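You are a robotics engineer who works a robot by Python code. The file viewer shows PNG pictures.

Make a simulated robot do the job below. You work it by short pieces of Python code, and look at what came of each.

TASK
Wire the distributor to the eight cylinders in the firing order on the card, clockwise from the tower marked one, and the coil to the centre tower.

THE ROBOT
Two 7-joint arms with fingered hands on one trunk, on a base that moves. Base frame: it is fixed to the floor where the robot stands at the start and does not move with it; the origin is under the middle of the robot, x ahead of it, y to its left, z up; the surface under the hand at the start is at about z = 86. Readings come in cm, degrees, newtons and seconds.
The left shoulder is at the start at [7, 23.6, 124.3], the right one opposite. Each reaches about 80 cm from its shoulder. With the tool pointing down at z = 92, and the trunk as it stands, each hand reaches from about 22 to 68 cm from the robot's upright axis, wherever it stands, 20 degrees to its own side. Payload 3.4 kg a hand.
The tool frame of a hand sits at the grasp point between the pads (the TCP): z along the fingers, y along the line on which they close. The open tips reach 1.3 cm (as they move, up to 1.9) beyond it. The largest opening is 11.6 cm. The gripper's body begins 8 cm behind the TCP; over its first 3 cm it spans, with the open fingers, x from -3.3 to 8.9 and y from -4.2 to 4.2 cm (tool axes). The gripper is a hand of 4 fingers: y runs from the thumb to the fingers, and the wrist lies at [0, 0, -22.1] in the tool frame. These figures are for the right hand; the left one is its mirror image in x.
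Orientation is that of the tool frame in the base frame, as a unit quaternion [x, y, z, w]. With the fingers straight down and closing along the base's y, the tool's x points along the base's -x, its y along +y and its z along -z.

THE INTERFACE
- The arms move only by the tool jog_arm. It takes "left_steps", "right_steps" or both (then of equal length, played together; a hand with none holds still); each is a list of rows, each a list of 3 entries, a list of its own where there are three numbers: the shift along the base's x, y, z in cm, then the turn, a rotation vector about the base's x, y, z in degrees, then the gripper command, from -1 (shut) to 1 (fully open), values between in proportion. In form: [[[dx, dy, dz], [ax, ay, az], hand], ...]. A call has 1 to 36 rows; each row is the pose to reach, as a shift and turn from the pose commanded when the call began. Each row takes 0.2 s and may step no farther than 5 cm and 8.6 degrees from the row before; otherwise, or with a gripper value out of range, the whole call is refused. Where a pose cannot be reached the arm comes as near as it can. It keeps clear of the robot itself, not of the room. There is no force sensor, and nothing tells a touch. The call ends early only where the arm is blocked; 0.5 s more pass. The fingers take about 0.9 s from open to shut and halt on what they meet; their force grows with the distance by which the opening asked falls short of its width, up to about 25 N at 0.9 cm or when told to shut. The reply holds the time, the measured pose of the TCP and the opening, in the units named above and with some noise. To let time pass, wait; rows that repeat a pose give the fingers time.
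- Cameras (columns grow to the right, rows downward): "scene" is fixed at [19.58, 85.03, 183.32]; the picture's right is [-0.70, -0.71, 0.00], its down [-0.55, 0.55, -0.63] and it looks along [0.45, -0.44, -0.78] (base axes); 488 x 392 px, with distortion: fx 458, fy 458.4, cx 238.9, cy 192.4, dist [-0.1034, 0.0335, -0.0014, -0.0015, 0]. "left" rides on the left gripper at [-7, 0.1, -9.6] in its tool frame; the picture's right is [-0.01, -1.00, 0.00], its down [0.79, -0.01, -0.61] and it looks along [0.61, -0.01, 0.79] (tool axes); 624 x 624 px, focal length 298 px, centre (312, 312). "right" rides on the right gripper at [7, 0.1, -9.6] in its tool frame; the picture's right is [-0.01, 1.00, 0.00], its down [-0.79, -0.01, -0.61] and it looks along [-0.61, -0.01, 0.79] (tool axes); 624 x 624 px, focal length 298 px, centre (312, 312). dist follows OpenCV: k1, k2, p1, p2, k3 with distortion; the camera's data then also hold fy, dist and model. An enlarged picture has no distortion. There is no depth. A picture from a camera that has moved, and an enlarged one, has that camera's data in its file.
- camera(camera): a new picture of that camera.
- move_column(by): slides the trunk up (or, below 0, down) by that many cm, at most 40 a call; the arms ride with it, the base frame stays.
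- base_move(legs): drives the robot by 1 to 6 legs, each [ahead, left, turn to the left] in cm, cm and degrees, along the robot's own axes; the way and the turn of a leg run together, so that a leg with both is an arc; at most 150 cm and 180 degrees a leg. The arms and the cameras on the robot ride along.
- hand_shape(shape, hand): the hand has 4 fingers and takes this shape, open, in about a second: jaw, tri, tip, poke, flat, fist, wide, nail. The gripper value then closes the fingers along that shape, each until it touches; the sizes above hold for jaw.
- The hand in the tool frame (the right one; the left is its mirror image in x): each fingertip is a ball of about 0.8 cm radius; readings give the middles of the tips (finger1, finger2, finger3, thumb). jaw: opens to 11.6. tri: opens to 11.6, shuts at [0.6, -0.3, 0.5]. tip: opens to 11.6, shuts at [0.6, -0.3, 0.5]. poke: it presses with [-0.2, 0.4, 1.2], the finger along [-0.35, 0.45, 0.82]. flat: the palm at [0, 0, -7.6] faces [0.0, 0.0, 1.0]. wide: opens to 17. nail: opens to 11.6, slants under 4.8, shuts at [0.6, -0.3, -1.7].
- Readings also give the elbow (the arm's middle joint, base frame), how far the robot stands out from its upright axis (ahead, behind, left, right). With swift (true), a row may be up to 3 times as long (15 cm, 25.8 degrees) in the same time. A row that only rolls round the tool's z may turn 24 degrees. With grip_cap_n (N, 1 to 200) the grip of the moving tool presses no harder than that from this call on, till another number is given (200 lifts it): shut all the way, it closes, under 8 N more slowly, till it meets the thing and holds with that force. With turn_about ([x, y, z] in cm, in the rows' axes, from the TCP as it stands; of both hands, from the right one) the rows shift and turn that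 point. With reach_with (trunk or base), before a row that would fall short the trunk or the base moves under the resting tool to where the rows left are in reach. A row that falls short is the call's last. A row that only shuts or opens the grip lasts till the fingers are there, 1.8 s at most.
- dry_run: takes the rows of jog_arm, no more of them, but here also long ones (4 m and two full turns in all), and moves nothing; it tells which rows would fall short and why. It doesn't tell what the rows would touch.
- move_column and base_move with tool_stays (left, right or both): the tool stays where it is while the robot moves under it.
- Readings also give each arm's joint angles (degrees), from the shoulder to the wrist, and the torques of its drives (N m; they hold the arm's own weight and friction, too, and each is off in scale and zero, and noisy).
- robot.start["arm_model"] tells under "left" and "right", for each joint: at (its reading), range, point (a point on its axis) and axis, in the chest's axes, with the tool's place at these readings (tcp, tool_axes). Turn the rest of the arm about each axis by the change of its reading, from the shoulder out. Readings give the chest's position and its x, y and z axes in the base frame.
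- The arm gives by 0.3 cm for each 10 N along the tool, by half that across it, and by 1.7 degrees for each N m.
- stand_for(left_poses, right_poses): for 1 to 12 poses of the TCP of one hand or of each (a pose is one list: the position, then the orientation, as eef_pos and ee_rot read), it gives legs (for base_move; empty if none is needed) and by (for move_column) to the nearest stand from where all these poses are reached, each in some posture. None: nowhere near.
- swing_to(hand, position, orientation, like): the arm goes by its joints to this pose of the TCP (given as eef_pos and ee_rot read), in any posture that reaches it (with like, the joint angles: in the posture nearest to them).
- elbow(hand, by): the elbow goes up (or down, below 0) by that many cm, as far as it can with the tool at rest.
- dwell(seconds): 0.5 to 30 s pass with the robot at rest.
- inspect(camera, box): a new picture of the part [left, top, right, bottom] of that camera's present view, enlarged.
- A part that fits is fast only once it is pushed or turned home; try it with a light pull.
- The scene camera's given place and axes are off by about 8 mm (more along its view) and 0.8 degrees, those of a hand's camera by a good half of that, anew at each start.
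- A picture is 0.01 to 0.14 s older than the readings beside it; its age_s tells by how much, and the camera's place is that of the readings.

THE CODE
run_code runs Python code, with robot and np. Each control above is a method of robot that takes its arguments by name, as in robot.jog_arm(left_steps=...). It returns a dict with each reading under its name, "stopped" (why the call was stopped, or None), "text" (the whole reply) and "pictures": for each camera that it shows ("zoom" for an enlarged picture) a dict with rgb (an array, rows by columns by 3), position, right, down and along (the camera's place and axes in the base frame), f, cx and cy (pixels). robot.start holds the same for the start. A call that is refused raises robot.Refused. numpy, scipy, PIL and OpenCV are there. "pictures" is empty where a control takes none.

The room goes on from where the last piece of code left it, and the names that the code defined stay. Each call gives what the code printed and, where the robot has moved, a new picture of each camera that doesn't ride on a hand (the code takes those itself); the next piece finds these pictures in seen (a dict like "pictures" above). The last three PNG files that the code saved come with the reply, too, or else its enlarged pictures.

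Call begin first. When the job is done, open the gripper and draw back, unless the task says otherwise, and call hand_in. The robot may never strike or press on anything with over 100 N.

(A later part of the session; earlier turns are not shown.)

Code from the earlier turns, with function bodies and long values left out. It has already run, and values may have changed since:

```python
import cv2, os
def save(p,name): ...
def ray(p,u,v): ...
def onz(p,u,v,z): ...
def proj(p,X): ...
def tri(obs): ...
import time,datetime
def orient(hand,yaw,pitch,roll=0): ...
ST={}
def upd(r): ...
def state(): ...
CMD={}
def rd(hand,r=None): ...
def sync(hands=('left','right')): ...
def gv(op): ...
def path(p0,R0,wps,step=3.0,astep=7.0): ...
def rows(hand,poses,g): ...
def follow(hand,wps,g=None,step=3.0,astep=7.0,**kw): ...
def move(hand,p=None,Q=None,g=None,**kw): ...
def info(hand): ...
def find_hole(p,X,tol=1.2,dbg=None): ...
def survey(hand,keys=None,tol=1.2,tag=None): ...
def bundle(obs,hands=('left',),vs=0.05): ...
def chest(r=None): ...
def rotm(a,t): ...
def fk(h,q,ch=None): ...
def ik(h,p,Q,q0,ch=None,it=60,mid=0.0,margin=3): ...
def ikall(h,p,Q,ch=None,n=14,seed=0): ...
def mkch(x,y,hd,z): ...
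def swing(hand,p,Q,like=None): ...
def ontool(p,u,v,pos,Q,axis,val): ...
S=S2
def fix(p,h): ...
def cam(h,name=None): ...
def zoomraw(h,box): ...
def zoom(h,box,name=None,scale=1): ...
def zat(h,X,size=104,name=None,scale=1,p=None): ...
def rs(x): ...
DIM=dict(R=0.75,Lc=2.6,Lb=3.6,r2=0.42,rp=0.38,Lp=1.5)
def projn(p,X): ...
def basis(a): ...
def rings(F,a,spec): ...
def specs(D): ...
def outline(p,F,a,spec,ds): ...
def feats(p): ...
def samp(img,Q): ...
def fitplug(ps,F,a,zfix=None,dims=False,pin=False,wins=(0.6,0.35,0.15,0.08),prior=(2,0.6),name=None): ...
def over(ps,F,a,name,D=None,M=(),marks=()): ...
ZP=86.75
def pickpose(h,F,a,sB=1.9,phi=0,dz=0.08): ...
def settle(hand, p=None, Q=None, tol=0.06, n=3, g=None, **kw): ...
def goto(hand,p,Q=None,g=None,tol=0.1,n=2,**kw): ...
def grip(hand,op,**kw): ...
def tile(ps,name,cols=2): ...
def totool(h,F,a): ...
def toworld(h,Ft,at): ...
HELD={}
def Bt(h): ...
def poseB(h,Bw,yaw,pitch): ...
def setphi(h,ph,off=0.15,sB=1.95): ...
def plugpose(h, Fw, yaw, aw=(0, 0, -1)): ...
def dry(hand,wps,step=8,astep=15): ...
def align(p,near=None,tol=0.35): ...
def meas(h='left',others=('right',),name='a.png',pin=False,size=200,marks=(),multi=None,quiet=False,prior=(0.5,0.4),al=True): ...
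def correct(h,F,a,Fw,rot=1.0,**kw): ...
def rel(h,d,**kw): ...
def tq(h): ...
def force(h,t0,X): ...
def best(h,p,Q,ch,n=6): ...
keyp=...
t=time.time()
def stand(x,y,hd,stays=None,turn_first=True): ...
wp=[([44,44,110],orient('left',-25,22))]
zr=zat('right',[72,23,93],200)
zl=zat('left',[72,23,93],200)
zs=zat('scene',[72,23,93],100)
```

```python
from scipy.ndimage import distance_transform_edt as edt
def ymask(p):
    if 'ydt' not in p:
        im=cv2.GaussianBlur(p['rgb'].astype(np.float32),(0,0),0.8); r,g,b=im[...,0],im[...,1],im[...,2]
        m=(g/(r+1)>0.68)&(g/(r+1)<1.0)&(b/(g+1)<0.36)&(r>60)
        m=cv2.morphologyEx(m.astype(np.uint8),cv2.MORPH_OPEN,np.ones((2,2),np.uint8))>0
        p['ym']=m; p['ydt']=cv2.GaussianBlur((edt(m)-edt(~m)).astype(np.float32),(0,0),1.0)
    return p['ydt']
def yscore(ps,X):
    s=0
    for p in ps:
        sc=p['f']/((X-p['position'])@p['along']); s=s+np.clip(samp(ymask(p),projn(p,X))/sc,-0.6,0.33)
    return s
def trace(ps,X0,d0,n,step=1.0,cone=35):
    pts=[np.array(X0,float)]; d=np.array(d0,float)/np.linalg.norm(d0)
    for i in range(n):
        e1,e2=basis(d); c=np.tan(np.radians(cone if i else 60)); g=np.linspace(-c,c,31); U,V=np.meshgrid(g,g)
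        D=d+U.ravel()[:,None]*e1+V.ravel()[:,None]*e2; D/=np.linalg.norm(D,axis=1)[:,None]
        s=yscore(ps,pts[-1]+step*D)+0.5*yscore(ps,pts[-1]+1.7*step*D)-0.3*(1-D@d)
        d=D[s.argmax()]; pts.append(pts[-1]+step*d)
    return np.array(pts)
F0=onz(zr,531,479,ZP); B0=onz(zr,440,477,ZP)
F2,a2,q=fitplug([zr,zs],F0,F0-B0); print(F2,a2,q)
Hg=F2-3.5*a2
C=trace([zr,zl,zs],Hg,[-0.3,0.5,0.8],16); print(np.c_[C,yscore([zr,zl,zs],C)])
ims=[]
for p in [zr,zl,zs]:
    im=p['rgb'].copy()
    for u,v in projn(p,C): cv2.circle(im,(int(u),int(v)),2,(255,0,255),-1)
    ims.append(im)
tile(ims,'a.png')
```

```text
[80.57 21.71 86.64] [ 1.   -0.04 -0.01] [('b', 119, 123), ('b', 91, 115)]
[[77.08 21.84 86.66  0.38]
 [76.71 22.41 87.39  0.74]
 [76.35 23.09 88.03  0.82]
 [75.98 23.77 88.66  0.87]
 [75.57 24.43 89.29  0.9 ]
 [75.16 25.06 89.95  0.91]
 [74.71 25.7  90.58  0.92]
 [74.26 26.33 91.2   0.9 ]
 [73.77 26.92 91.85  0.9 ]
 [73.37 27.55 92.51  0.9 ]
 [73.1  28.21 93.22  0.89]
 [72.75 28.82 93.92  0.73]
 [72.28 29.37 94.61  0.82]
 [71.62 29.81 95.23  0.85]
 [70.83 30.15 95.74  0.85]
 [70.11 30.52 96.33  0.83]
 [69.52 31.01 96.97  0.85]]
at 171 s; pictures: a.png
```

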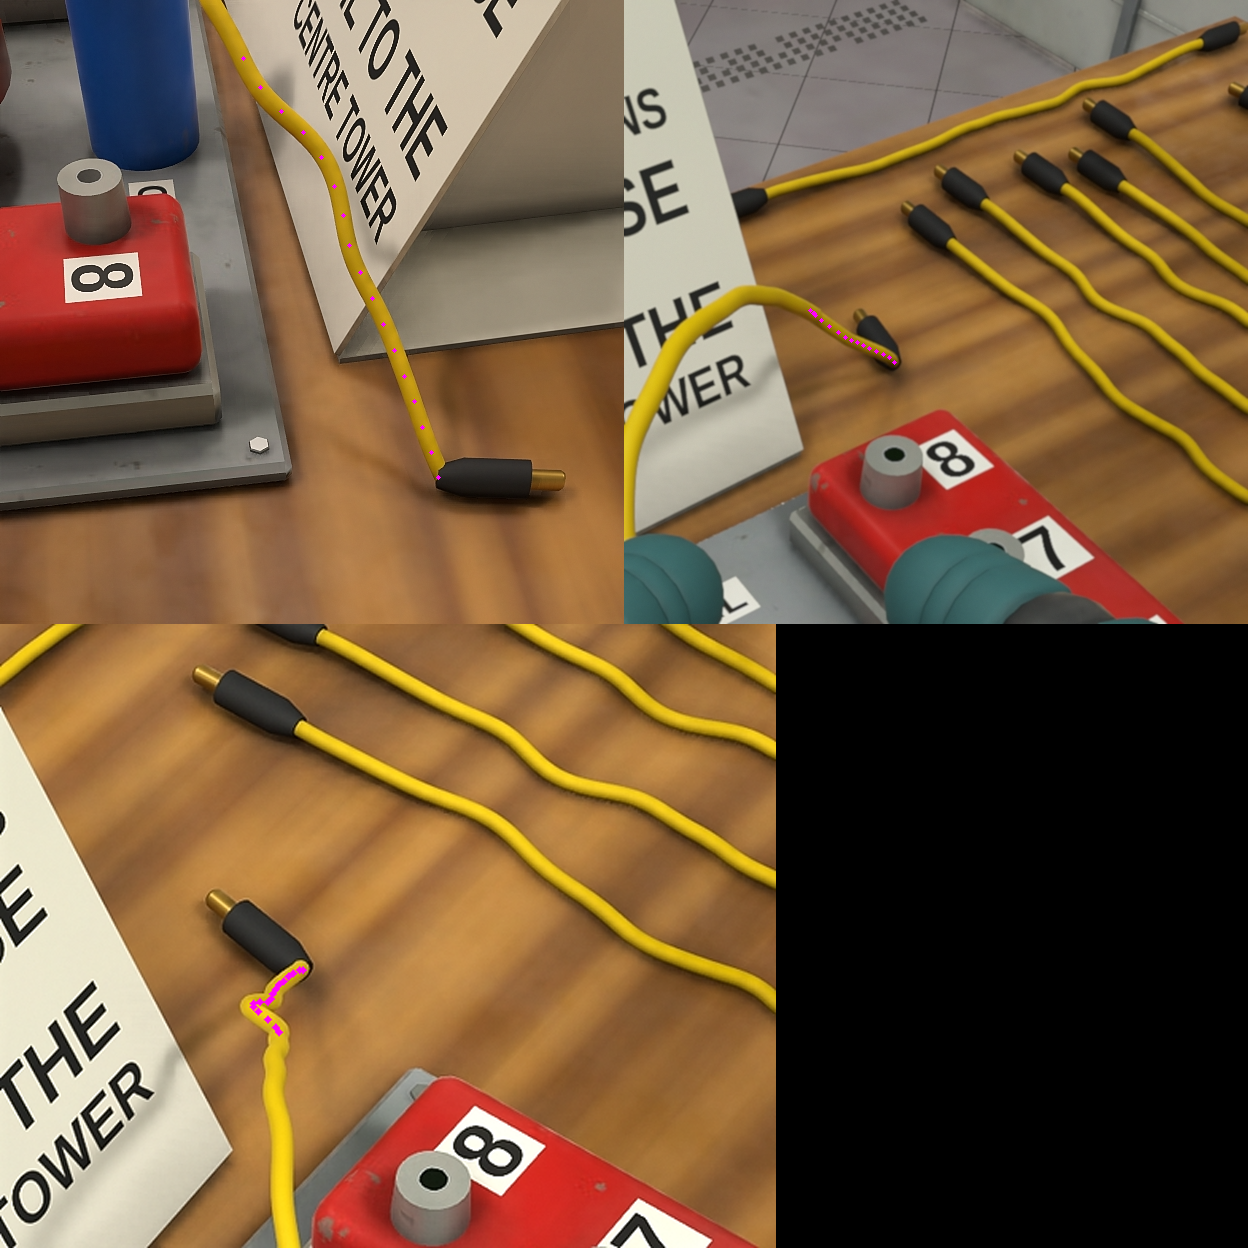

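```python
print('card corner',onz(zr,340,358,86))
d=C[5]-C[1]; d/=np.linalg.norm(d); yawc=np.degrees(np.arctan2(d[1],d[0])); pit=90-np.degrees(np.arcsin(d[2])); print(d,yawc,pit)
Qc=orient('right',yawc,pit); G=C[1]+0.3*d
Pc=G-Qc.apply([-1.9,0,0.1]); pre=Pc-Qc.apply([0,0,5])
wp=[(pre+[0,-3,4],Qc),(pre,Qc),(Pc,Qc)]
print(dry('right',wp))
grip('right',3.0)
follow('right',wp[:2],step=2,astep=5); goto('right',pre,Qc); info('right')
zr=zat('right',C[3],200); zl=zat('left',C[3],104); zs=zat('scene',C[3],82)
im=zr['rgb'].copy()
for u,v in projn(zr,C[:8]): cv2.circle(im,(int(u),int(v)),2,(255,0,255),-1)
tile([im,zl,zs,cam('right')],'a.png')
```

```text
card corner [73.34 29.73 86.  ]
[-0.39  0.66  0.64] 120.34102880811301 50.14123775815774
right hand would fall short: row 3, 4, 5 (row 3: the arm is stretched; short by 1.2 cm and 2.0 degrees; no clear posture reaches the last pose from here; it does with the base 10.0 cm ahead and 0.0 to the left; it does with the tool turned by [12.0, -20.0, -19.0] degrees about the base axes; with reach_with the robot looks for a place from which the rows are in reach)
OFF right 5.999441331251636 2.1616795581175747 
 time_s: 175.4
left_eef_pos: [43.71, 43.84, 109.99]
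left_ee_rot: [0.177, 0.81, -0.12, 0.546]
left_opening: 2.11
left_shape: jaw
left_fingertips: [[-1.87, 1.86, 0.36], [1.88, 1.81, 0.36], [1.89, -1.81, 0.52], [-1.87, -1.84, 0.42]]
left_joint angles: [-46.5, 43.1, 49.3, 137.1, -72.3, 52.9, -136.1]
left_joint torques: [0.64, 5.58, 3.81, 1.93, 0.49, -0.41, -0.06]
left_elbow: [-3.44, 43.69, 110.77]
right_eef_pos: [77.14, 17.1, 97.22]
right_ee_rot: [0.476, 0.806, 0.182, -0.302]
right_opening: 2.84
right_shape: jaw
right_fingertips: [[1.93, 2.3, 0.55], [-1.91, 2.31, 0.45], [-1.89, -2.26, 0.45], [1.88, -2.32, 0.42]]
right_joint angles: [74.5, 4.8, -50.9, 14.1, 91.4, -86.7, -6.9]
right_joint torques: [22.05, -0.11, 2.08, 4.57, 0.7, -0.05, -0.02]
right_elbow: [55.78, -6.66, 119.27]
right hand out of reach, approached as far as the arm can: row 11 (row 11: the arm is stretched; short by 1.2 cm and 2.0 degrees)
right joints allow a turn about the tool's z of: [180.0, -160.0]
trunk travel left (down, up): [-75.5, 18.5]
robot x, y, heading: [15.96, 3.91, 19.6]
stands out: [68.4, 26.3, 51.2, 30.6]
chest position: [16.35, 4.1, 124.88]
chest axes: [[0.9422, 0.335, -0.002], [-0.335, 0.9422, -0.0004], [0.0018, 0.001, 1.0]]
OFF right 5.766610586921617 2.1616795581175725 
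 time_s: 176.2
left_eef_pos: [43.73, 44.0, 110.12]
left_ee_rot: [0.177, 0.81, -0.12, 0.546]
left_opening: 2.11
left_shape: jaw
left_fingertips: [[-1.87, 1.86, 0.36], [1.88, 1.81, 0.36], [1.89, -1.81, 0.52], [-1.87, -1.84, 0.42]]
left_joint angles: [-46.4, 43.1, 49.3, 137.0, -72.2, 53.0, -136.2]
left_joint torques: [0.56, 5.19, 3.92, 2.32, 0.46, -0.43, -0.05]
left_elbow: [-3.44, 43.69, 110.77]
right_eef_pos: [77.14, 17.26, 97.05]
right_ee_rot: [0.476, 0.806, 0.182, -0.302]
right_opening: 2.84
right_shape: jaw
right_fingertips: [[1.93, 2.3, 0.55], [-1.91, 2.31, 0.45], [-1.89, -2.26, 0.45], [1.88, -2.32, 0.42]]
right_joint angles: [74.7, 4.1, -50.9, 12.7, 91.3, -86.4, -7.5]
right_joint torques: [22.35, -0.32, 1.98, 3.98, 0.84, -0.1, 0.05]
right_elbow: [55.8, -6.66, 119.56]
right hand out of reach, approached as far as the arm can: row 1 (row 1: the arm is stretched; short by 2.8 cm and 1.0 degrees)
right joints allow a turn about the tool's z of: [180.0, -160.0]
trunk travel left (down, up): [-75.5, 18.5]
robot x, y, heading: [15.96, 3.91, 19.6]
stands out: [68.5, 26.3, 51.2, 30.3]
chest position: [16.28, 4.23, 124.82]
chest axes: [[0.9422, 0.3351, -0.0022], [-0.3351, 0.9422, -0.001], [0.0018, 0.0017, 1.0]]
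right [77.14, 17.26, 97.05] [0.476, 0.806, 0.182, -0.302] open 2.84 J [74.7, 4.1, -50.9, 12.7, 91.3, -86.4, -7.5] elb [55.8, -6.66, 119.56] base [15.96, 3.91, 19.6] chest [16.28, 4.23, 124.82]
at 176 s; pictures: scene, a.png
```

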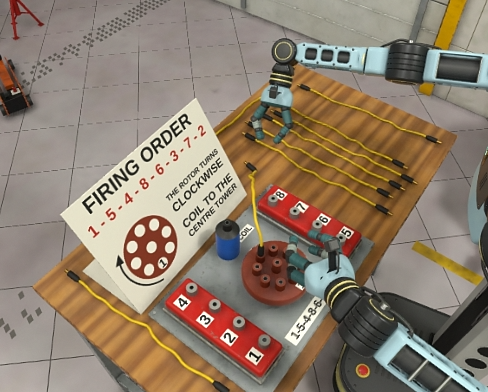

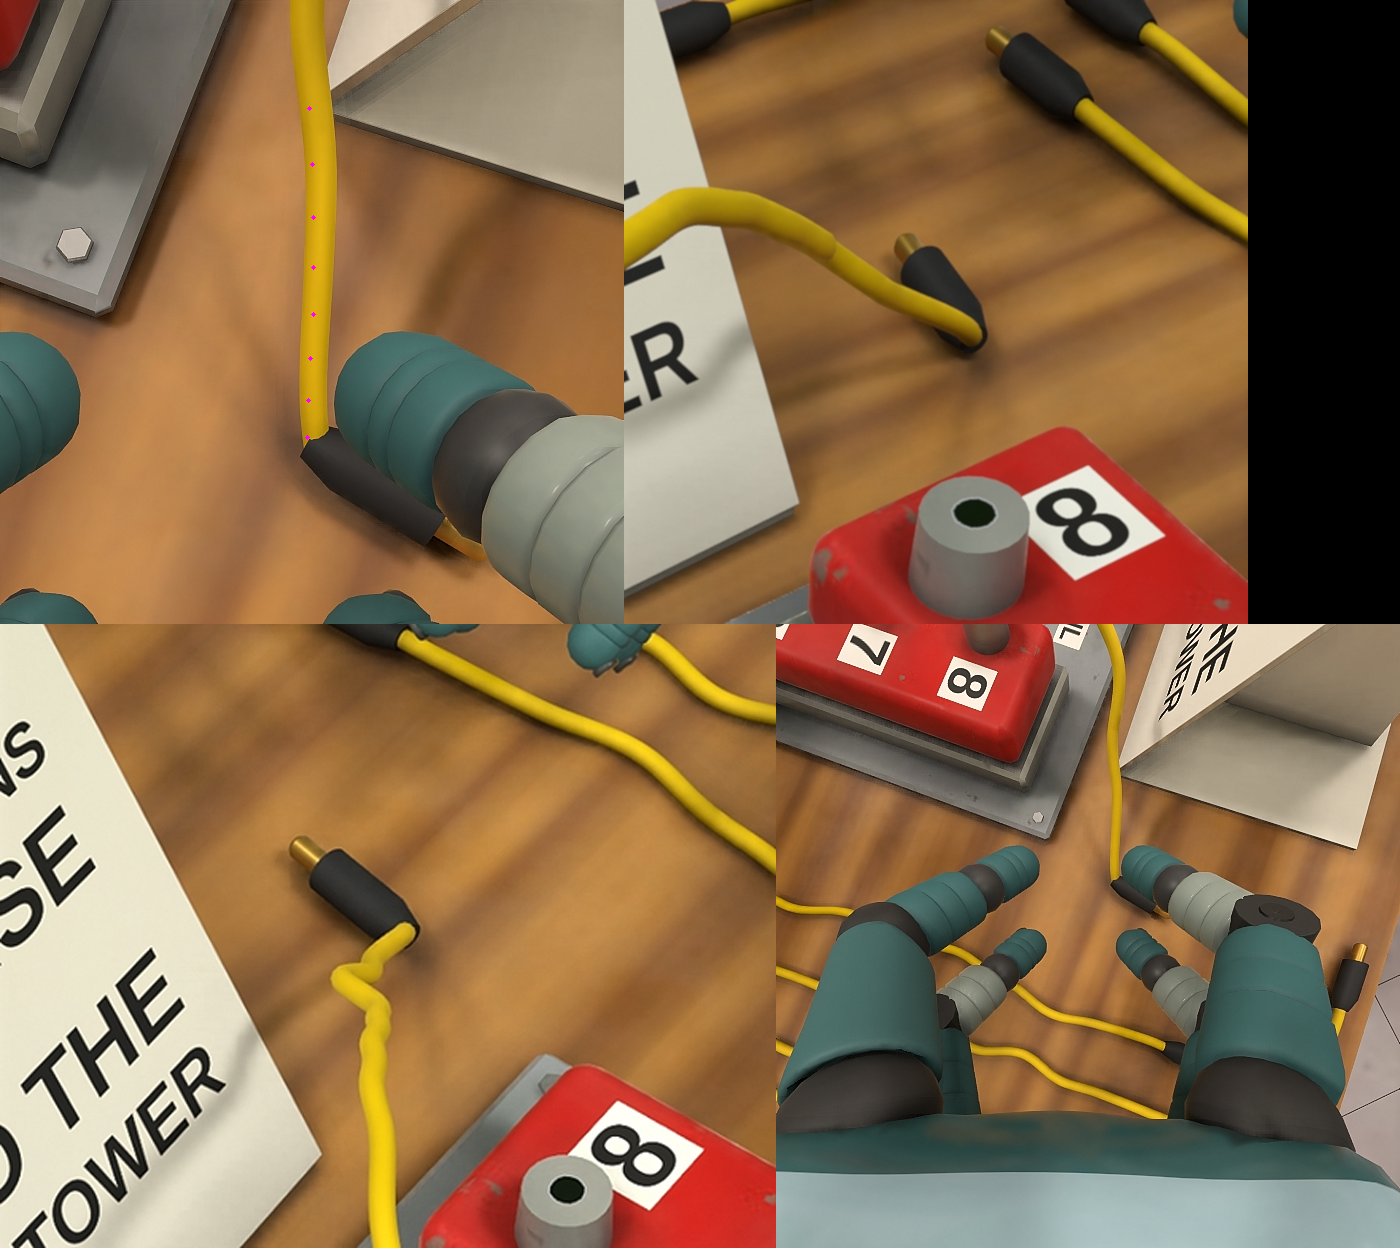

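```python
stand(23,4,20,stays='right')
def safe(hand,wps,**kw):
    d=dry(hand,wps)
    if 'every row' not in d: raise RuntimeError(d)
    if not follow(hand,wps,**kw): raise RuntimeError('off')
print(dry('right',[(pre,Qc),(Pc,Qc)]))
safe('right',[(pre,Qc)],step=2); goto('right',pre,Qc); info('right')
safe('right',[(Pc,Qc)],step=0.8); goto('right',Pc,Qc); info('right')
zr=zat('right',C[3],250); zl=zat('left',C[3],104); zs=zat('scene',C[3],82)
tile([zr,zl,zs],'a.png')
```

```text
base [23.13, 4.21, 19.7] L [50.85, 43.97, 110.0] R [77.08, 17.21, 96.98]
every row is in reach
right [77.38, 21.07, 92.8] [0.465, 0.817, 0.171, -0.294] open 2.84 J [58.6, 13.5, -53.5, 49.9, 88.1, -79.2, 11.4] elb [61.88, -11.85, 112.38] base [23.13, 4.21, 19.7] chest [23.49, 4.23, 124.88]
right [75.98, 23.76, 88.93] [0.469, 0.814, 0.171, -0.297] open 2.84 J [57.1, 6.9, -54.2, 41.4, 86.4, -74.7, 8.0] elb [60.85, -8.41, 111.56] base [23.13, 4.21, 19.7] chest [23.49, 4.25, 124.88]
at 186 s; pictures: scene, a.png
```

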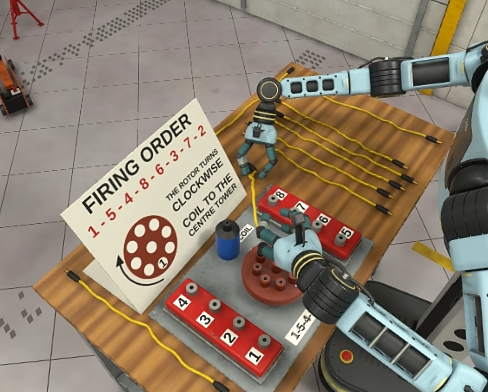

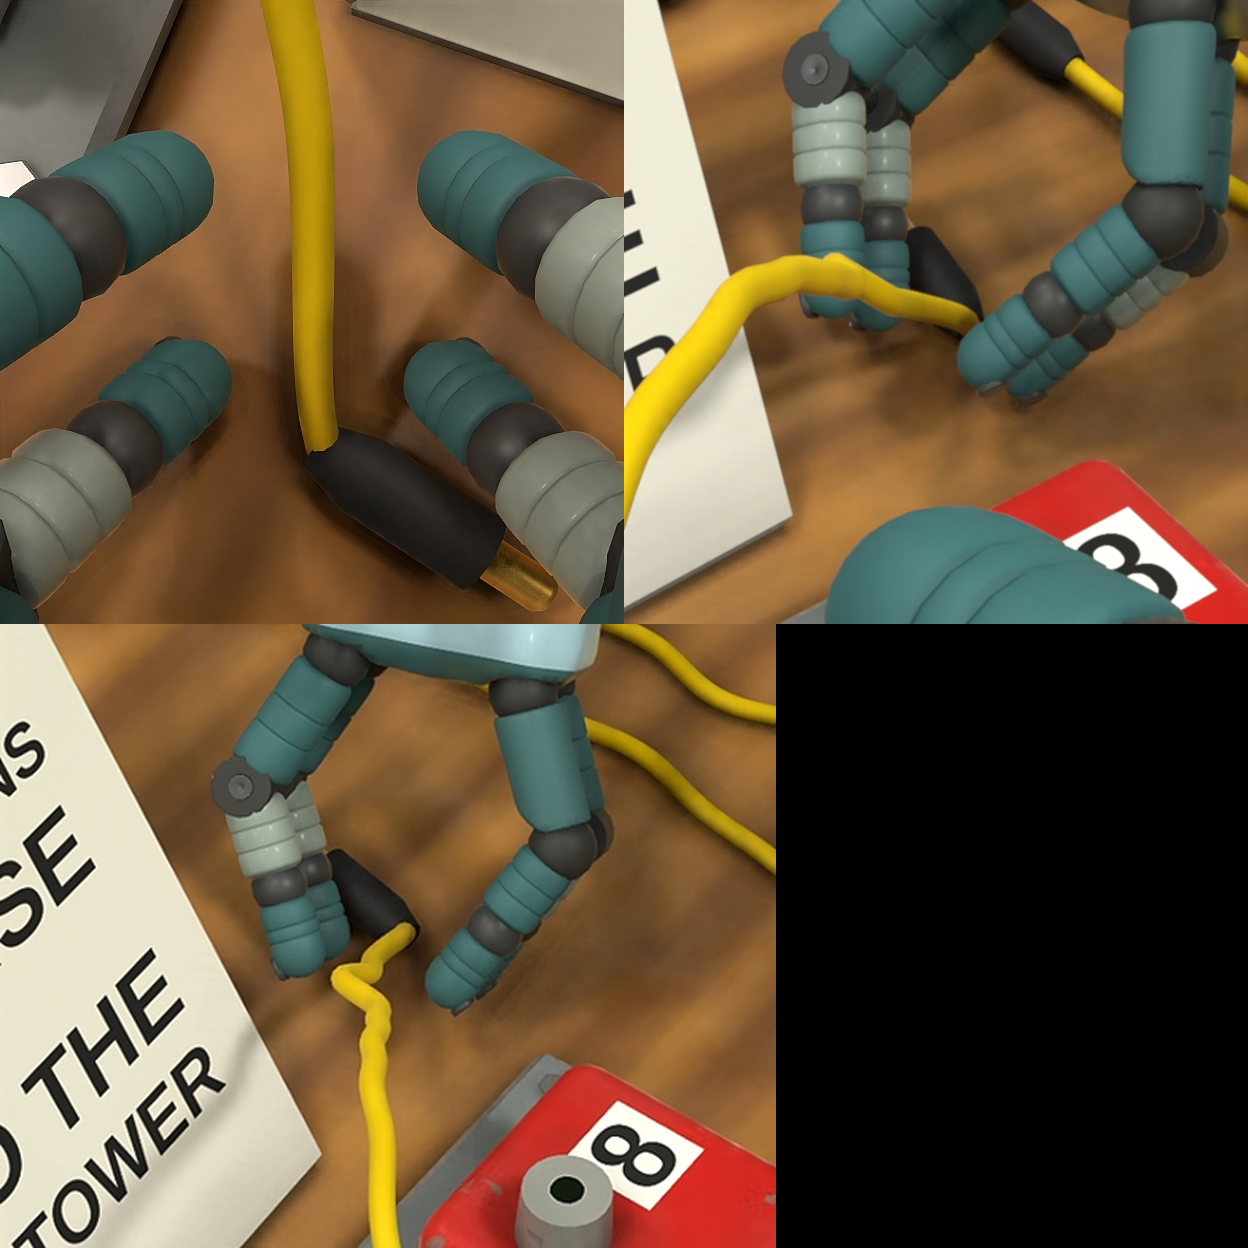

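```python
grip('right',0); print(ST['r']['right_fingertips'])
safe('right',[(Pc+[-1,0,3],Qc),([72,20,98],orient('right',105,30))],step=1,astep=4); info('right')
stand(12,4,20,stays='right')
safe('right',[([62,18,104],orient('right',95,10))],step=1.5,astep=4); info('right'); info('left')
p,Q=rd('right'); X=p+Q.apply([-5,0,0])
zr=zat('right',X,250); zl=zat('left',X,130); zs=zat('scene',X+[0,8,0],150)
tile([zr,zl,zs],'a.png')
```

```text
[[1.93, 0.75, 0.69], [-1.92, 0.74, 0.57], [-1.92, -0.9, 0.61], [1.87, -0.95, 0.57]]
right [72.07, 20.0, 97.8] [0.528, 0.687, 0.305, -0.396] open 0.0 J [37.1, 31.1, -42.4, 88.5, 95.2, -62.0, 30.0] elb [57.11, -21.95, 106.59] base [23.13, 4.21, 19.7] chest [23.47, 4.19, 124.84]
base [11.96, 3.72, 19.6] L [39.71, 43.67, 110.03] R [71.94, 19.86, 98.0]
right [62.02, 17.95, 104.14] [0.517, 0.565, 0.432, -0.476] open 0.0 J [22.7, 31.5, -27.0, 96.8, 105.5, -53.1, 24.1] elb [41.87, -24.55, 103.52] base [11.97, 3.72, 19.6] chest [12.28, 3.82, 124.78]
left [39.91, 43.56, 109.99] [0.178, 0.81, -0.121, 0.546] open 2.11 J [-47.1, 43.9, 49.6, 136.9, -71.7, 52.3, -136.2] elb [-7.48, 44.01, 110.66] base [11.97, 3.72, 19.6] chest [12.28, 3.82, 124.78]
at 196 s; pictures: scene, a.png
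```

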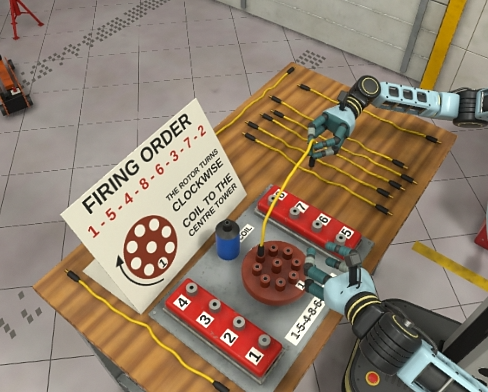

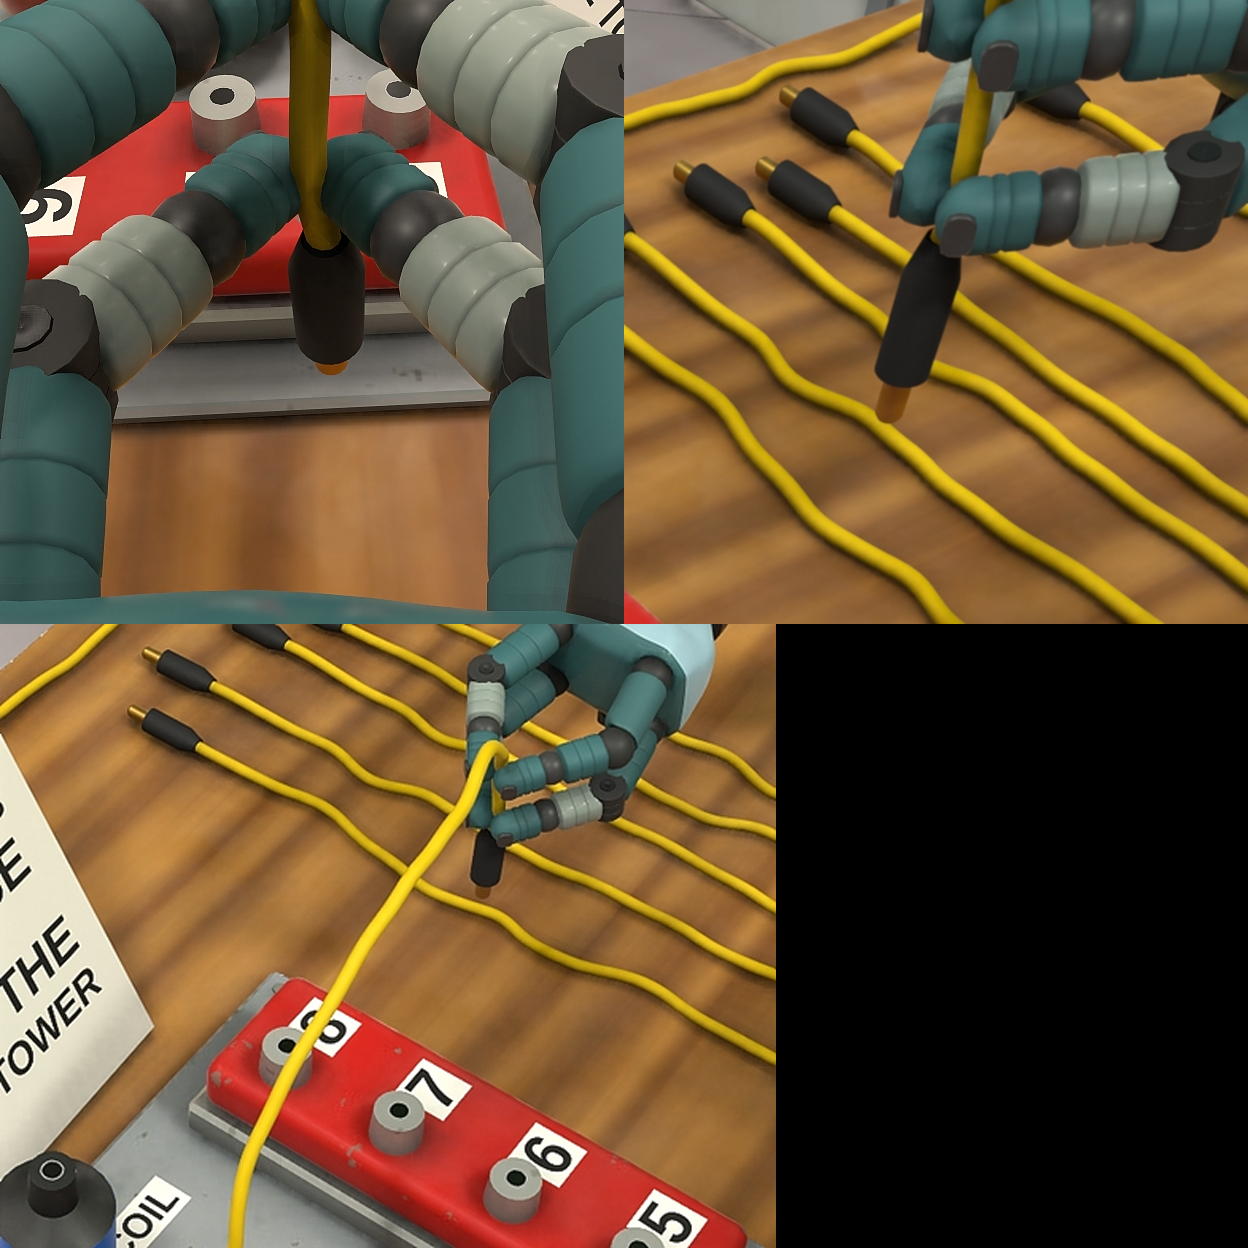

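```python
Hg,e=tri([(zr,323,250),(zl,941-624,232)]); T,e2=tri([(zr,332,368),(zl,890-624,417)]); print(Hg,e,T,e2,np.linalg.norm(T-Hg))
a=(T-Hg)/np.linalg.norm(T-Hg); HELD['right']=totool('right',Hg+3.5*a,a)
F,a=meas('right',['left'],al=False)
tgt=S['c6']
def hangpose(h,Fw,Q):
    F,a=toworld(h,*HELD[h]); p,Q0=rd(h); Ht=Q0.inv().apply(F-3.5*a-p)
    return np.array(Fw)+[0,0,3.5]-Q.apply(Ht),Q
Qi=orient('right',95,10)
wp=[hangpose('right',tgt+[2,-2,6],Qi),hangpose('right',tgt+[0,0,2.6],Qi)]
safe('right',wp,step=1.2); info('right')
upd(robot.dwell(seconds=1))
F,a=meas('right',['left'],marks=[tgt],name='b.png'); print('tip err',F+a*DIM['Lp']-tgt)
F,a=meas('right',['left'],marks=[tgt],name='b.png'); print('tip err',F+a*DIM['Lp']-tgt)
```

```text
[ 62.4   17.43 101.07] [np.float64(0.153375341793822), np.float64(0.15337534179381346)] [62.37 17.42 96.28] [np.float64(0.0668927461441191), np.float64(0.06689274614414749)] 4.797637617425161
F [62.37 17.53 97.55] a [ 0.03 -0.03 -1.  ] tool [-6.57  0.33  0.7 ] phi 8.4 side 1.6 [('b', 52, 104), ('b', 121, 137)] [None, None]
right [50.6, 28.29, 103.03] [0.517, 0.565, 0.432, -0.476] open 0.0 J [21.3, 23.5, -44.4, 107.6, 80.7, -36.1, 43.1] elb [40.03, -20.91, 101.24] base [11.97, 3.72, 19.6] chest [12.25, 3.92, 124.69]
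F [50.79 28.02 96.34] a [-0.04  0.03 -1.  ] tool [-6.65  0.18  0.88] phi 12.2 side -2.0 [('b', 57, 99), ('b', 93, 120)] [None, (1, [-0.01, -0.09])]
tip err [-0.22  0.07  1.19]
F [50.79 28.05 96.4 ] a [-0.03  0.04 -1.  ] tool [-6.59  0.19  0.9 ] phi 12.2 side -1.2 [('b', 58, 99), ('b', 93, 120)] [None, (1, [-0.01, -0.09])]
tip err [-0.19  0.11  1.25]
at 205 s; pictures: scene, a.png, b.png
```

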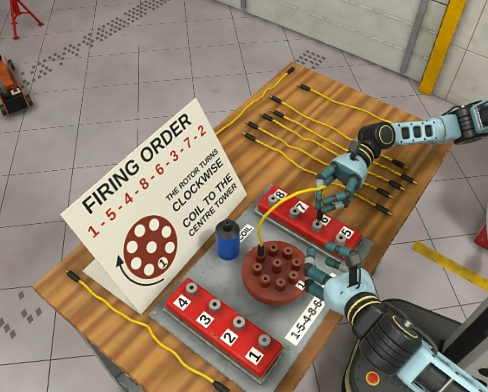

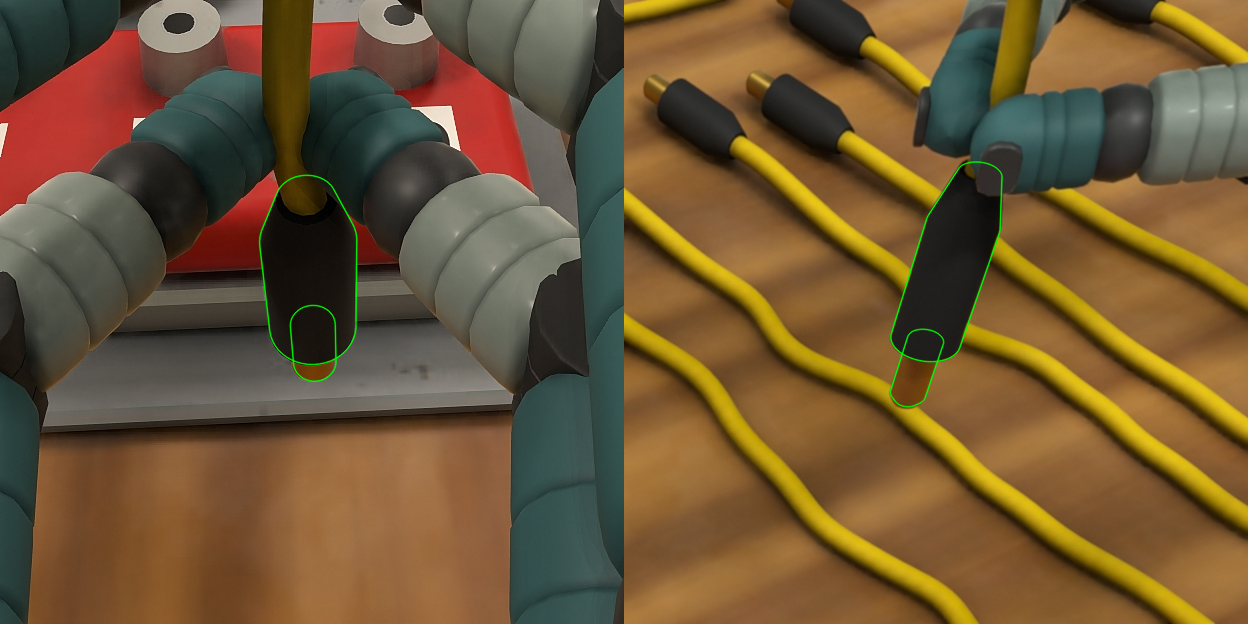

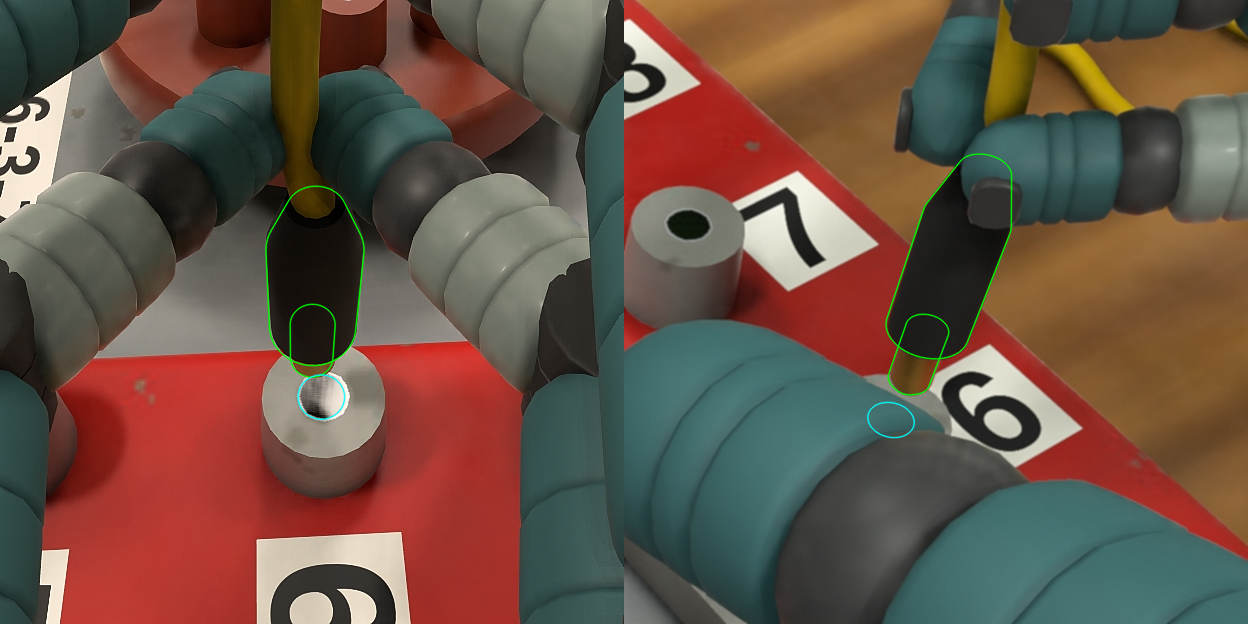

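```python
move('left',[38,42,108],orient('left',-30,32),g=1.0); info('left')
for hgt in [1.9,1.65]:
    F,a=meas('right',['left'],marks=[tgt]); print('tip err',F+a*DIM['Lp']-tgt)
    correct('right',F,a,tgt+[0,0,hgt],rot=0,step=0.3); upd(robot.dwell(seconds=0.5))
F,a=meas('right',['left'],marks=[tgt]); print('tip err',F+a*DIM['Lp']-tgt); t0=tq('right')
if np.linalg.norm((F+a*DIM['Lp']-tgt)[:2])<0.1:
    rel('right',[0,0,0.7-(F[2]-tgt[2])],step=0.15)
    F,a=meas('right',['left'],marks=[tgt],name='b.png'); print('face err',F-tgt,force('right',t0,tgt))
```

```text
left [37.96, 42.21, 108.1] [0.227, 0.845, -0.125, 0.467] open 11.5 J [-47.3, 46.7, 51.1, 138.9, -76.3, 61.2, -131.7] elb [-7.15, 44.83, 111.79] base [11.97, 3.72, 19.6] chest [12.26, 3.92, 124.72]
F [50.9  28.03 96.38] a [ 0.    0.03 -1.  ] tool [-6.6   0.28  0.87] phi 11.9 side 0.4 [('b', 61, 100), ('b', 95, 125)] [None, (2, [-0.06, -0.08])]
tip err [-0.04  0.09  1.23]
F [50.98 27.81 95.61] a [ 0.01  0.02 -1.  ] tool [-6.6  0.3  0.9] phi 10.8 side 1.0 [('b', 71, 101), ('b', 92, 122)] [None, (2, [-0.07, -0.06])]
tip err [ 0.05 -0.16  0.46]
F [50.93 27.89 95.35] a [ 0.02 -0.03 -1.  ] tool [-6.64  0.16  0.75] phi 8.0 side 1.3 [('b', 71, 104), ('b', 91, 119)] [None, (1, [-0.06, -0.07])]
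tip err [ 0.02 -0.15  0.19]
at 209 s; pictures: scene, a.png
```

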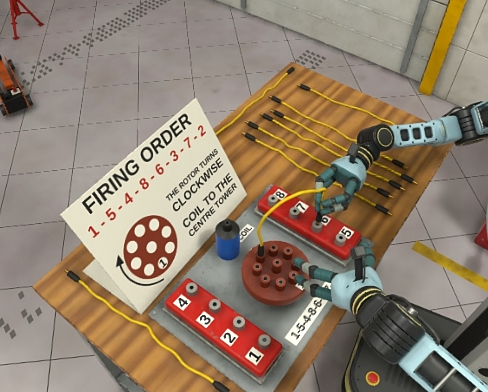

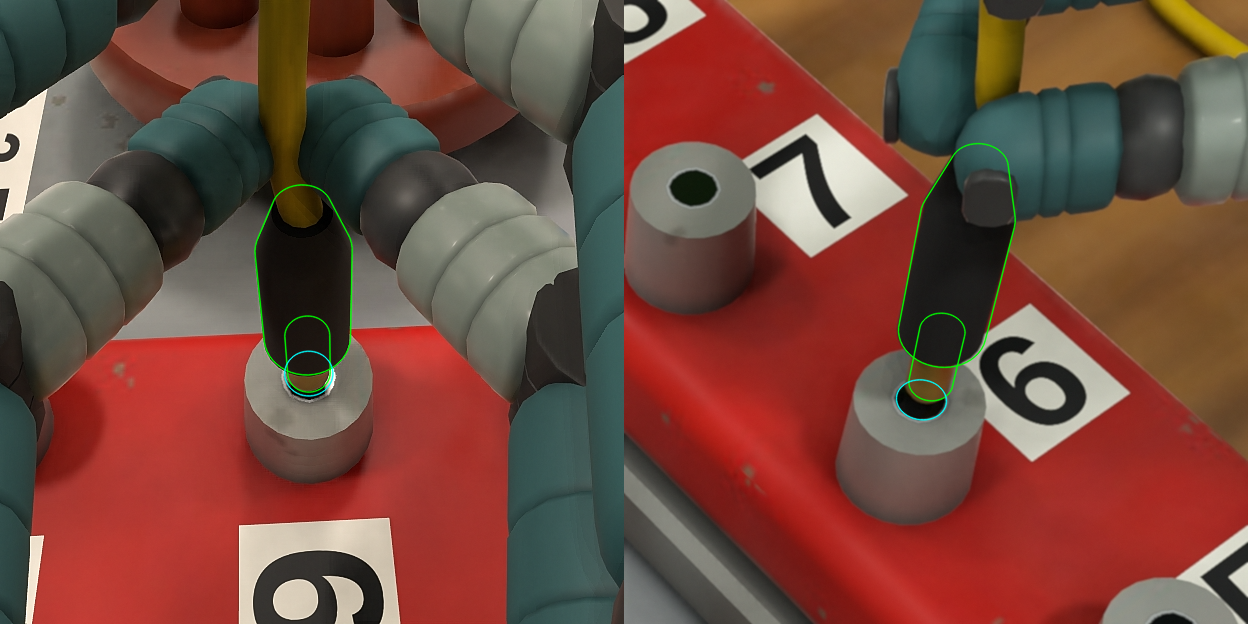

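```python
Hg=F-3.5*a
rel('right',[tgt[0]-Hg[0],tgt[1]-Hg[1],-0.9],step=0.1)
F,a=meas('right',['left'],marks=[tgt],name='a.png'); print('face err',F-tgt,force('right',t0,tgt))
```

```text
F [50.97 27.85 94.7 ] a [-0.    0.12 -0.99] tool [-6.64  0.13  0.72] phi 17.1 side 0.7 [('b', 65, 93), ('b', 79, 125)] [None, (1, [-0.07, -0.08])]
face err [ 0.03 -0.14  0.94] [ 0.82  1.93 -3.96]
at 211 s; pictures: scene, a.png
```

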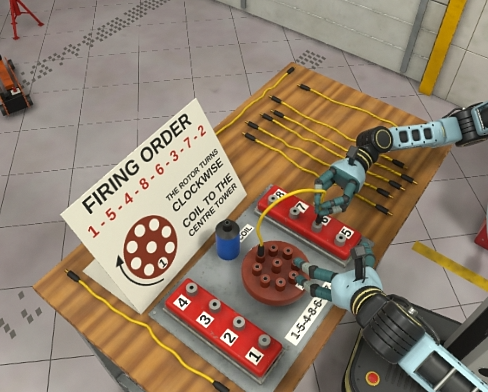

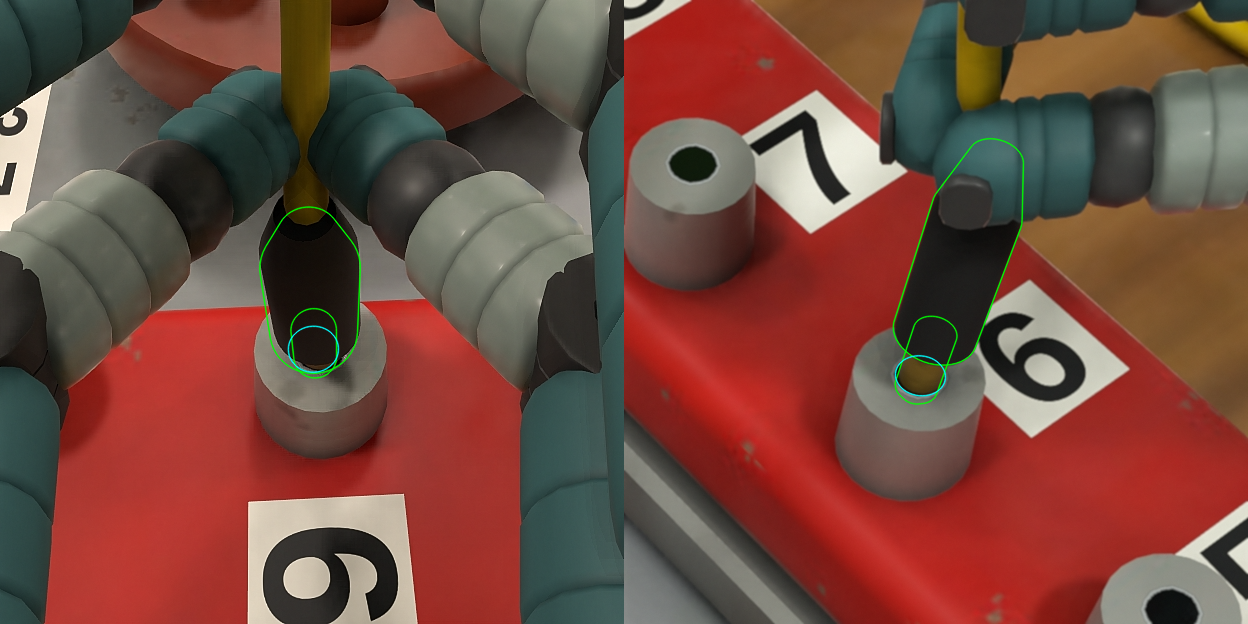

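```python
ims=[]
for i in range(3):
    Hg=F-3.5*a; dxy=np.clip((tgt-Hg)[:2]*0.7,-0.35,0.35)
    rel('right',[dxy[0],dxy[1],-0.3],step=0.15)
    F,a=meas('right',['left'],marks=[tgt],name='a.png'); print('face err',F-tgt,force('right',t0,tgt),CMD['right'][0]-rd('right')[0]); ims+=ST['ps']
tile(ims[2:],'b.png')
```

```text
F [50.94 27.93 94.56] a [ 0.02  0.06 -1.  ] tool [-6.49  0.36  0.29] phi 13.4 side 1.6 [('b', 69, 97), ('b', 76, 122)] [None, (2, [-0.08, -0.07])]
face err [-0.   -0.06  0.81] [ 1.28  2.   -7.35] [ 0.2   0.02 -0.2 ]
F [51.04 27.9  94.2 ] a [ 0.03 -0.01 -1.  ] tool [-6.6   0.33  0.11] phi 9.0 side 1.9 [('b', 60, 101), ('b', 62, 117)] [None, (2, [-0.07, -0.08])]
face err [ 0.09 -0.09  0.45] [ 1.03  3.47 -6.94] [ 0.15  0.04 -0.22]
F [50.84 28.14 94.16] a [ 0.02  0.01 -1.  ] tool [-6.3   0.02  0.54] phi 10.2 side 1.4 [('b', 62, 103), ('b', 69, 116)] [None, (2, [-0.08, -0.07])]
face err [-0.11  0.15  0.41] [  1.05   3.24 -10.03] [ 0.01  0.28 -0.25]
at 214 s; pictures: scene, a.png, b.png
```

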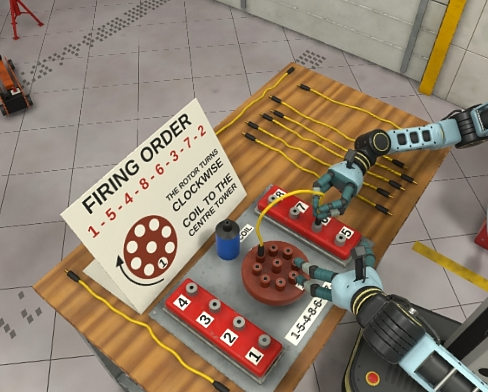

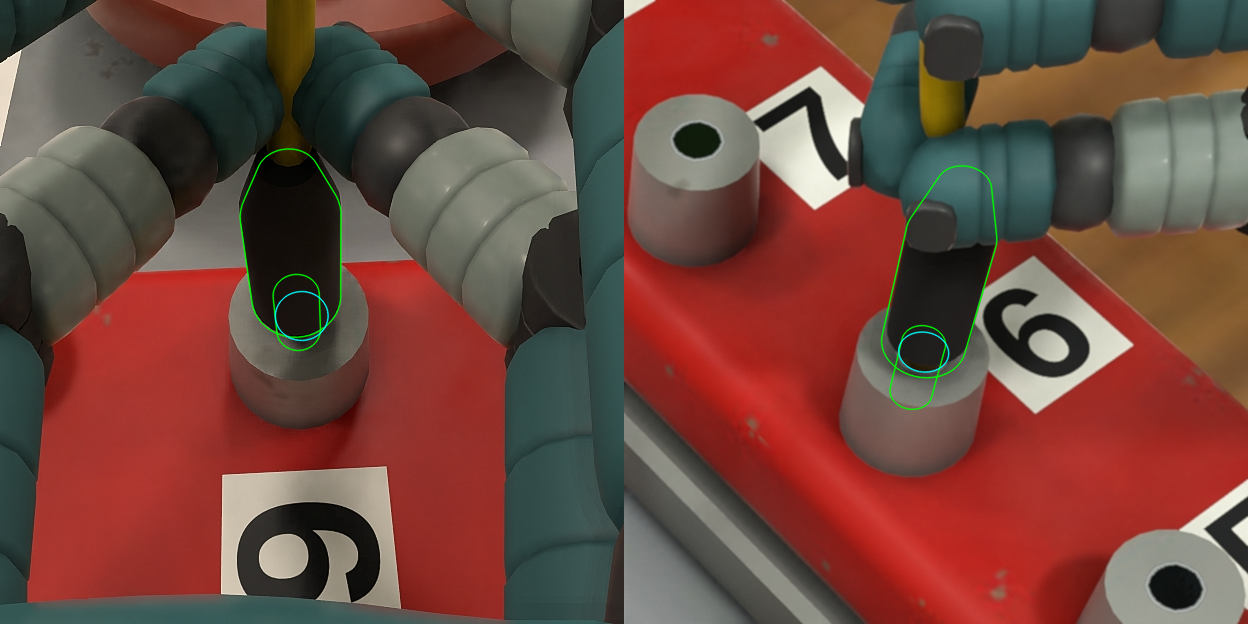

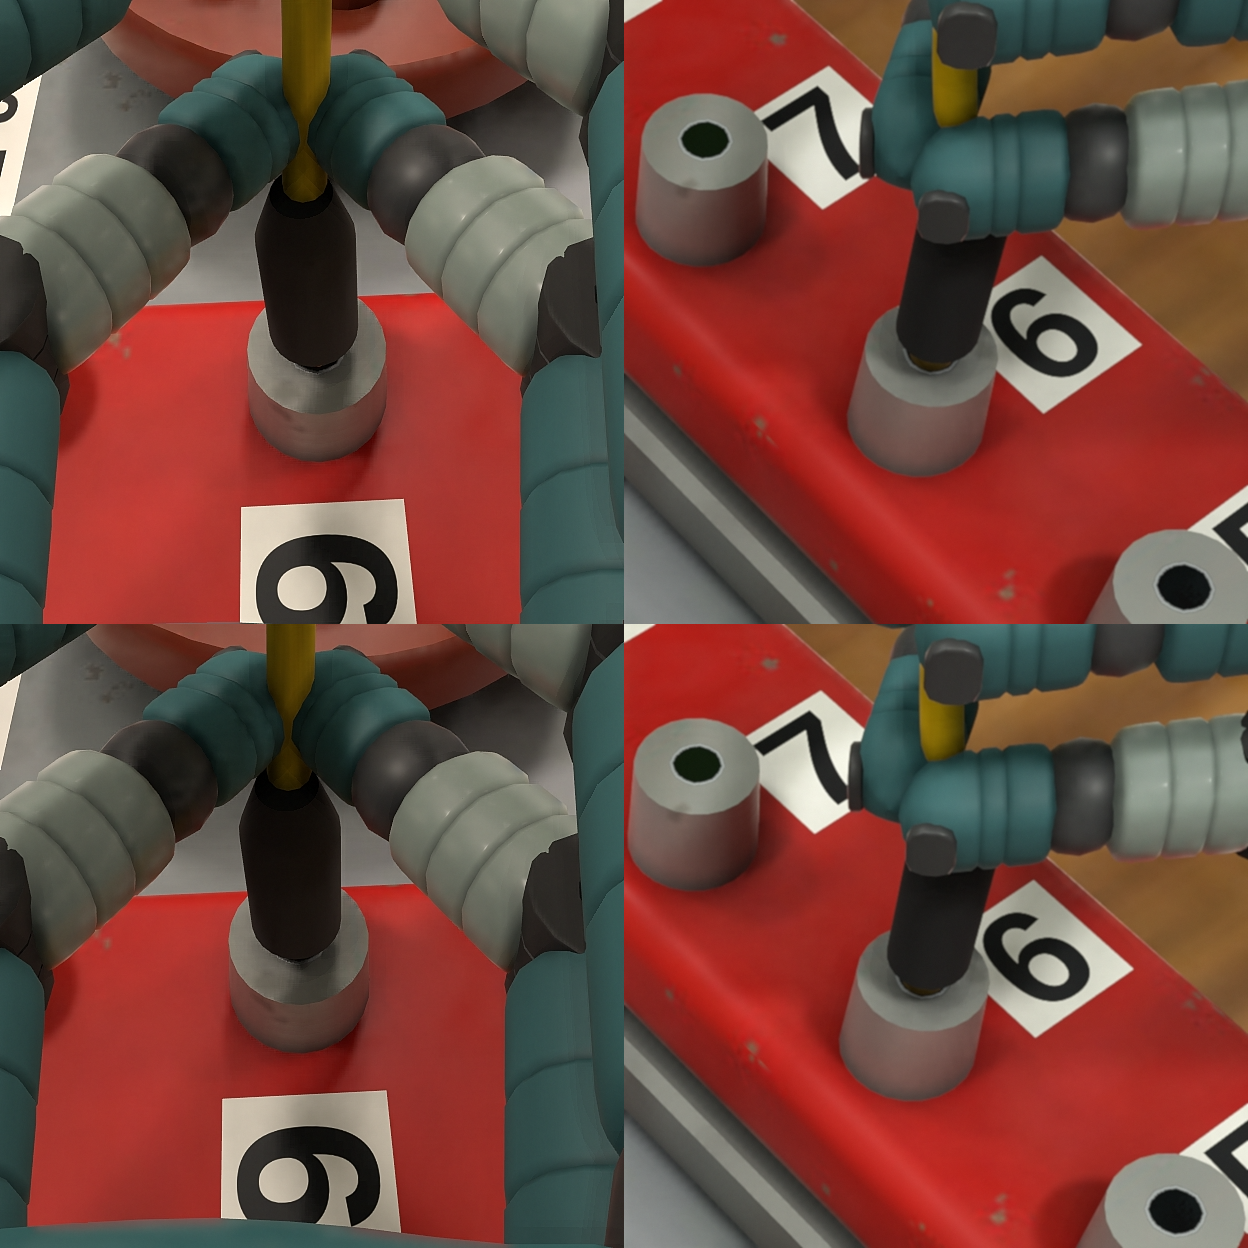

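```python
def force(h,t0,X):
    P,T,pts,axs=fk(h,ST['r'][h+'_joint angles'])
    J=np.cross(axs,(np.array(X)-pts)/100); w=1/np.array([4,4,3,2,0.12,0.12,0.12])
    A=np.vstack([J*w[:,None],np.diag([0.15,0.15,0.01])]); b=np.concatenate([(tq(h)-t0)*w,np.zeros(3)])
    return np.linalg.lstsq(A,b,rcond=None)[0]
print(t0,tq('right'),force('right',t0,tgt))
ims=[]
for i in range(2):
    rel('right',[0.05,-0.05,-0.4],step=0.2)
    print(tq('right'),force('right',t0,tgt),CMD['right'][0]-rd('right')[0],ST['r']['right_fingertips']); ims+=[zat('right',tgt+[0,0,2.5],200),zat('left',tgt+[0,0,2.5])]
tile(ims,'b.png')
```

```text
[11.79 -0.93  3.94  6.49  0.62  0.47 -0.01] [ 6.73  1.39  0.9   3.59 -0.44 -0.33 -0.05] [ 1.47  1.4  -9.43]
[ 4.95  3.8  -0.14  1.13 -1.16 -0.83  0.03] [  2.34   1.2  -15.19] [-0.04  0.17 -0.44] [[1.92, 0.7, 0.63], [-1.94, 0.55, 0.57], [-1.88, -0.43, 0.41], [1.92, -0.81, 0.61]]
[ 2.28  3.85 -0.2  -1.09 -1.6  -1.19  0.1 ] [  2.62   1.67 -19.4 ] [ 0.08  0.03 -0.65] [[1.92, 0.7, 0.63], [-1.94, 0.55, 0.57], [-1.88, -0.43, 0.41], [1.92, -0.81, 0.61]]
at 216 s; pictures: scene, b.png
```

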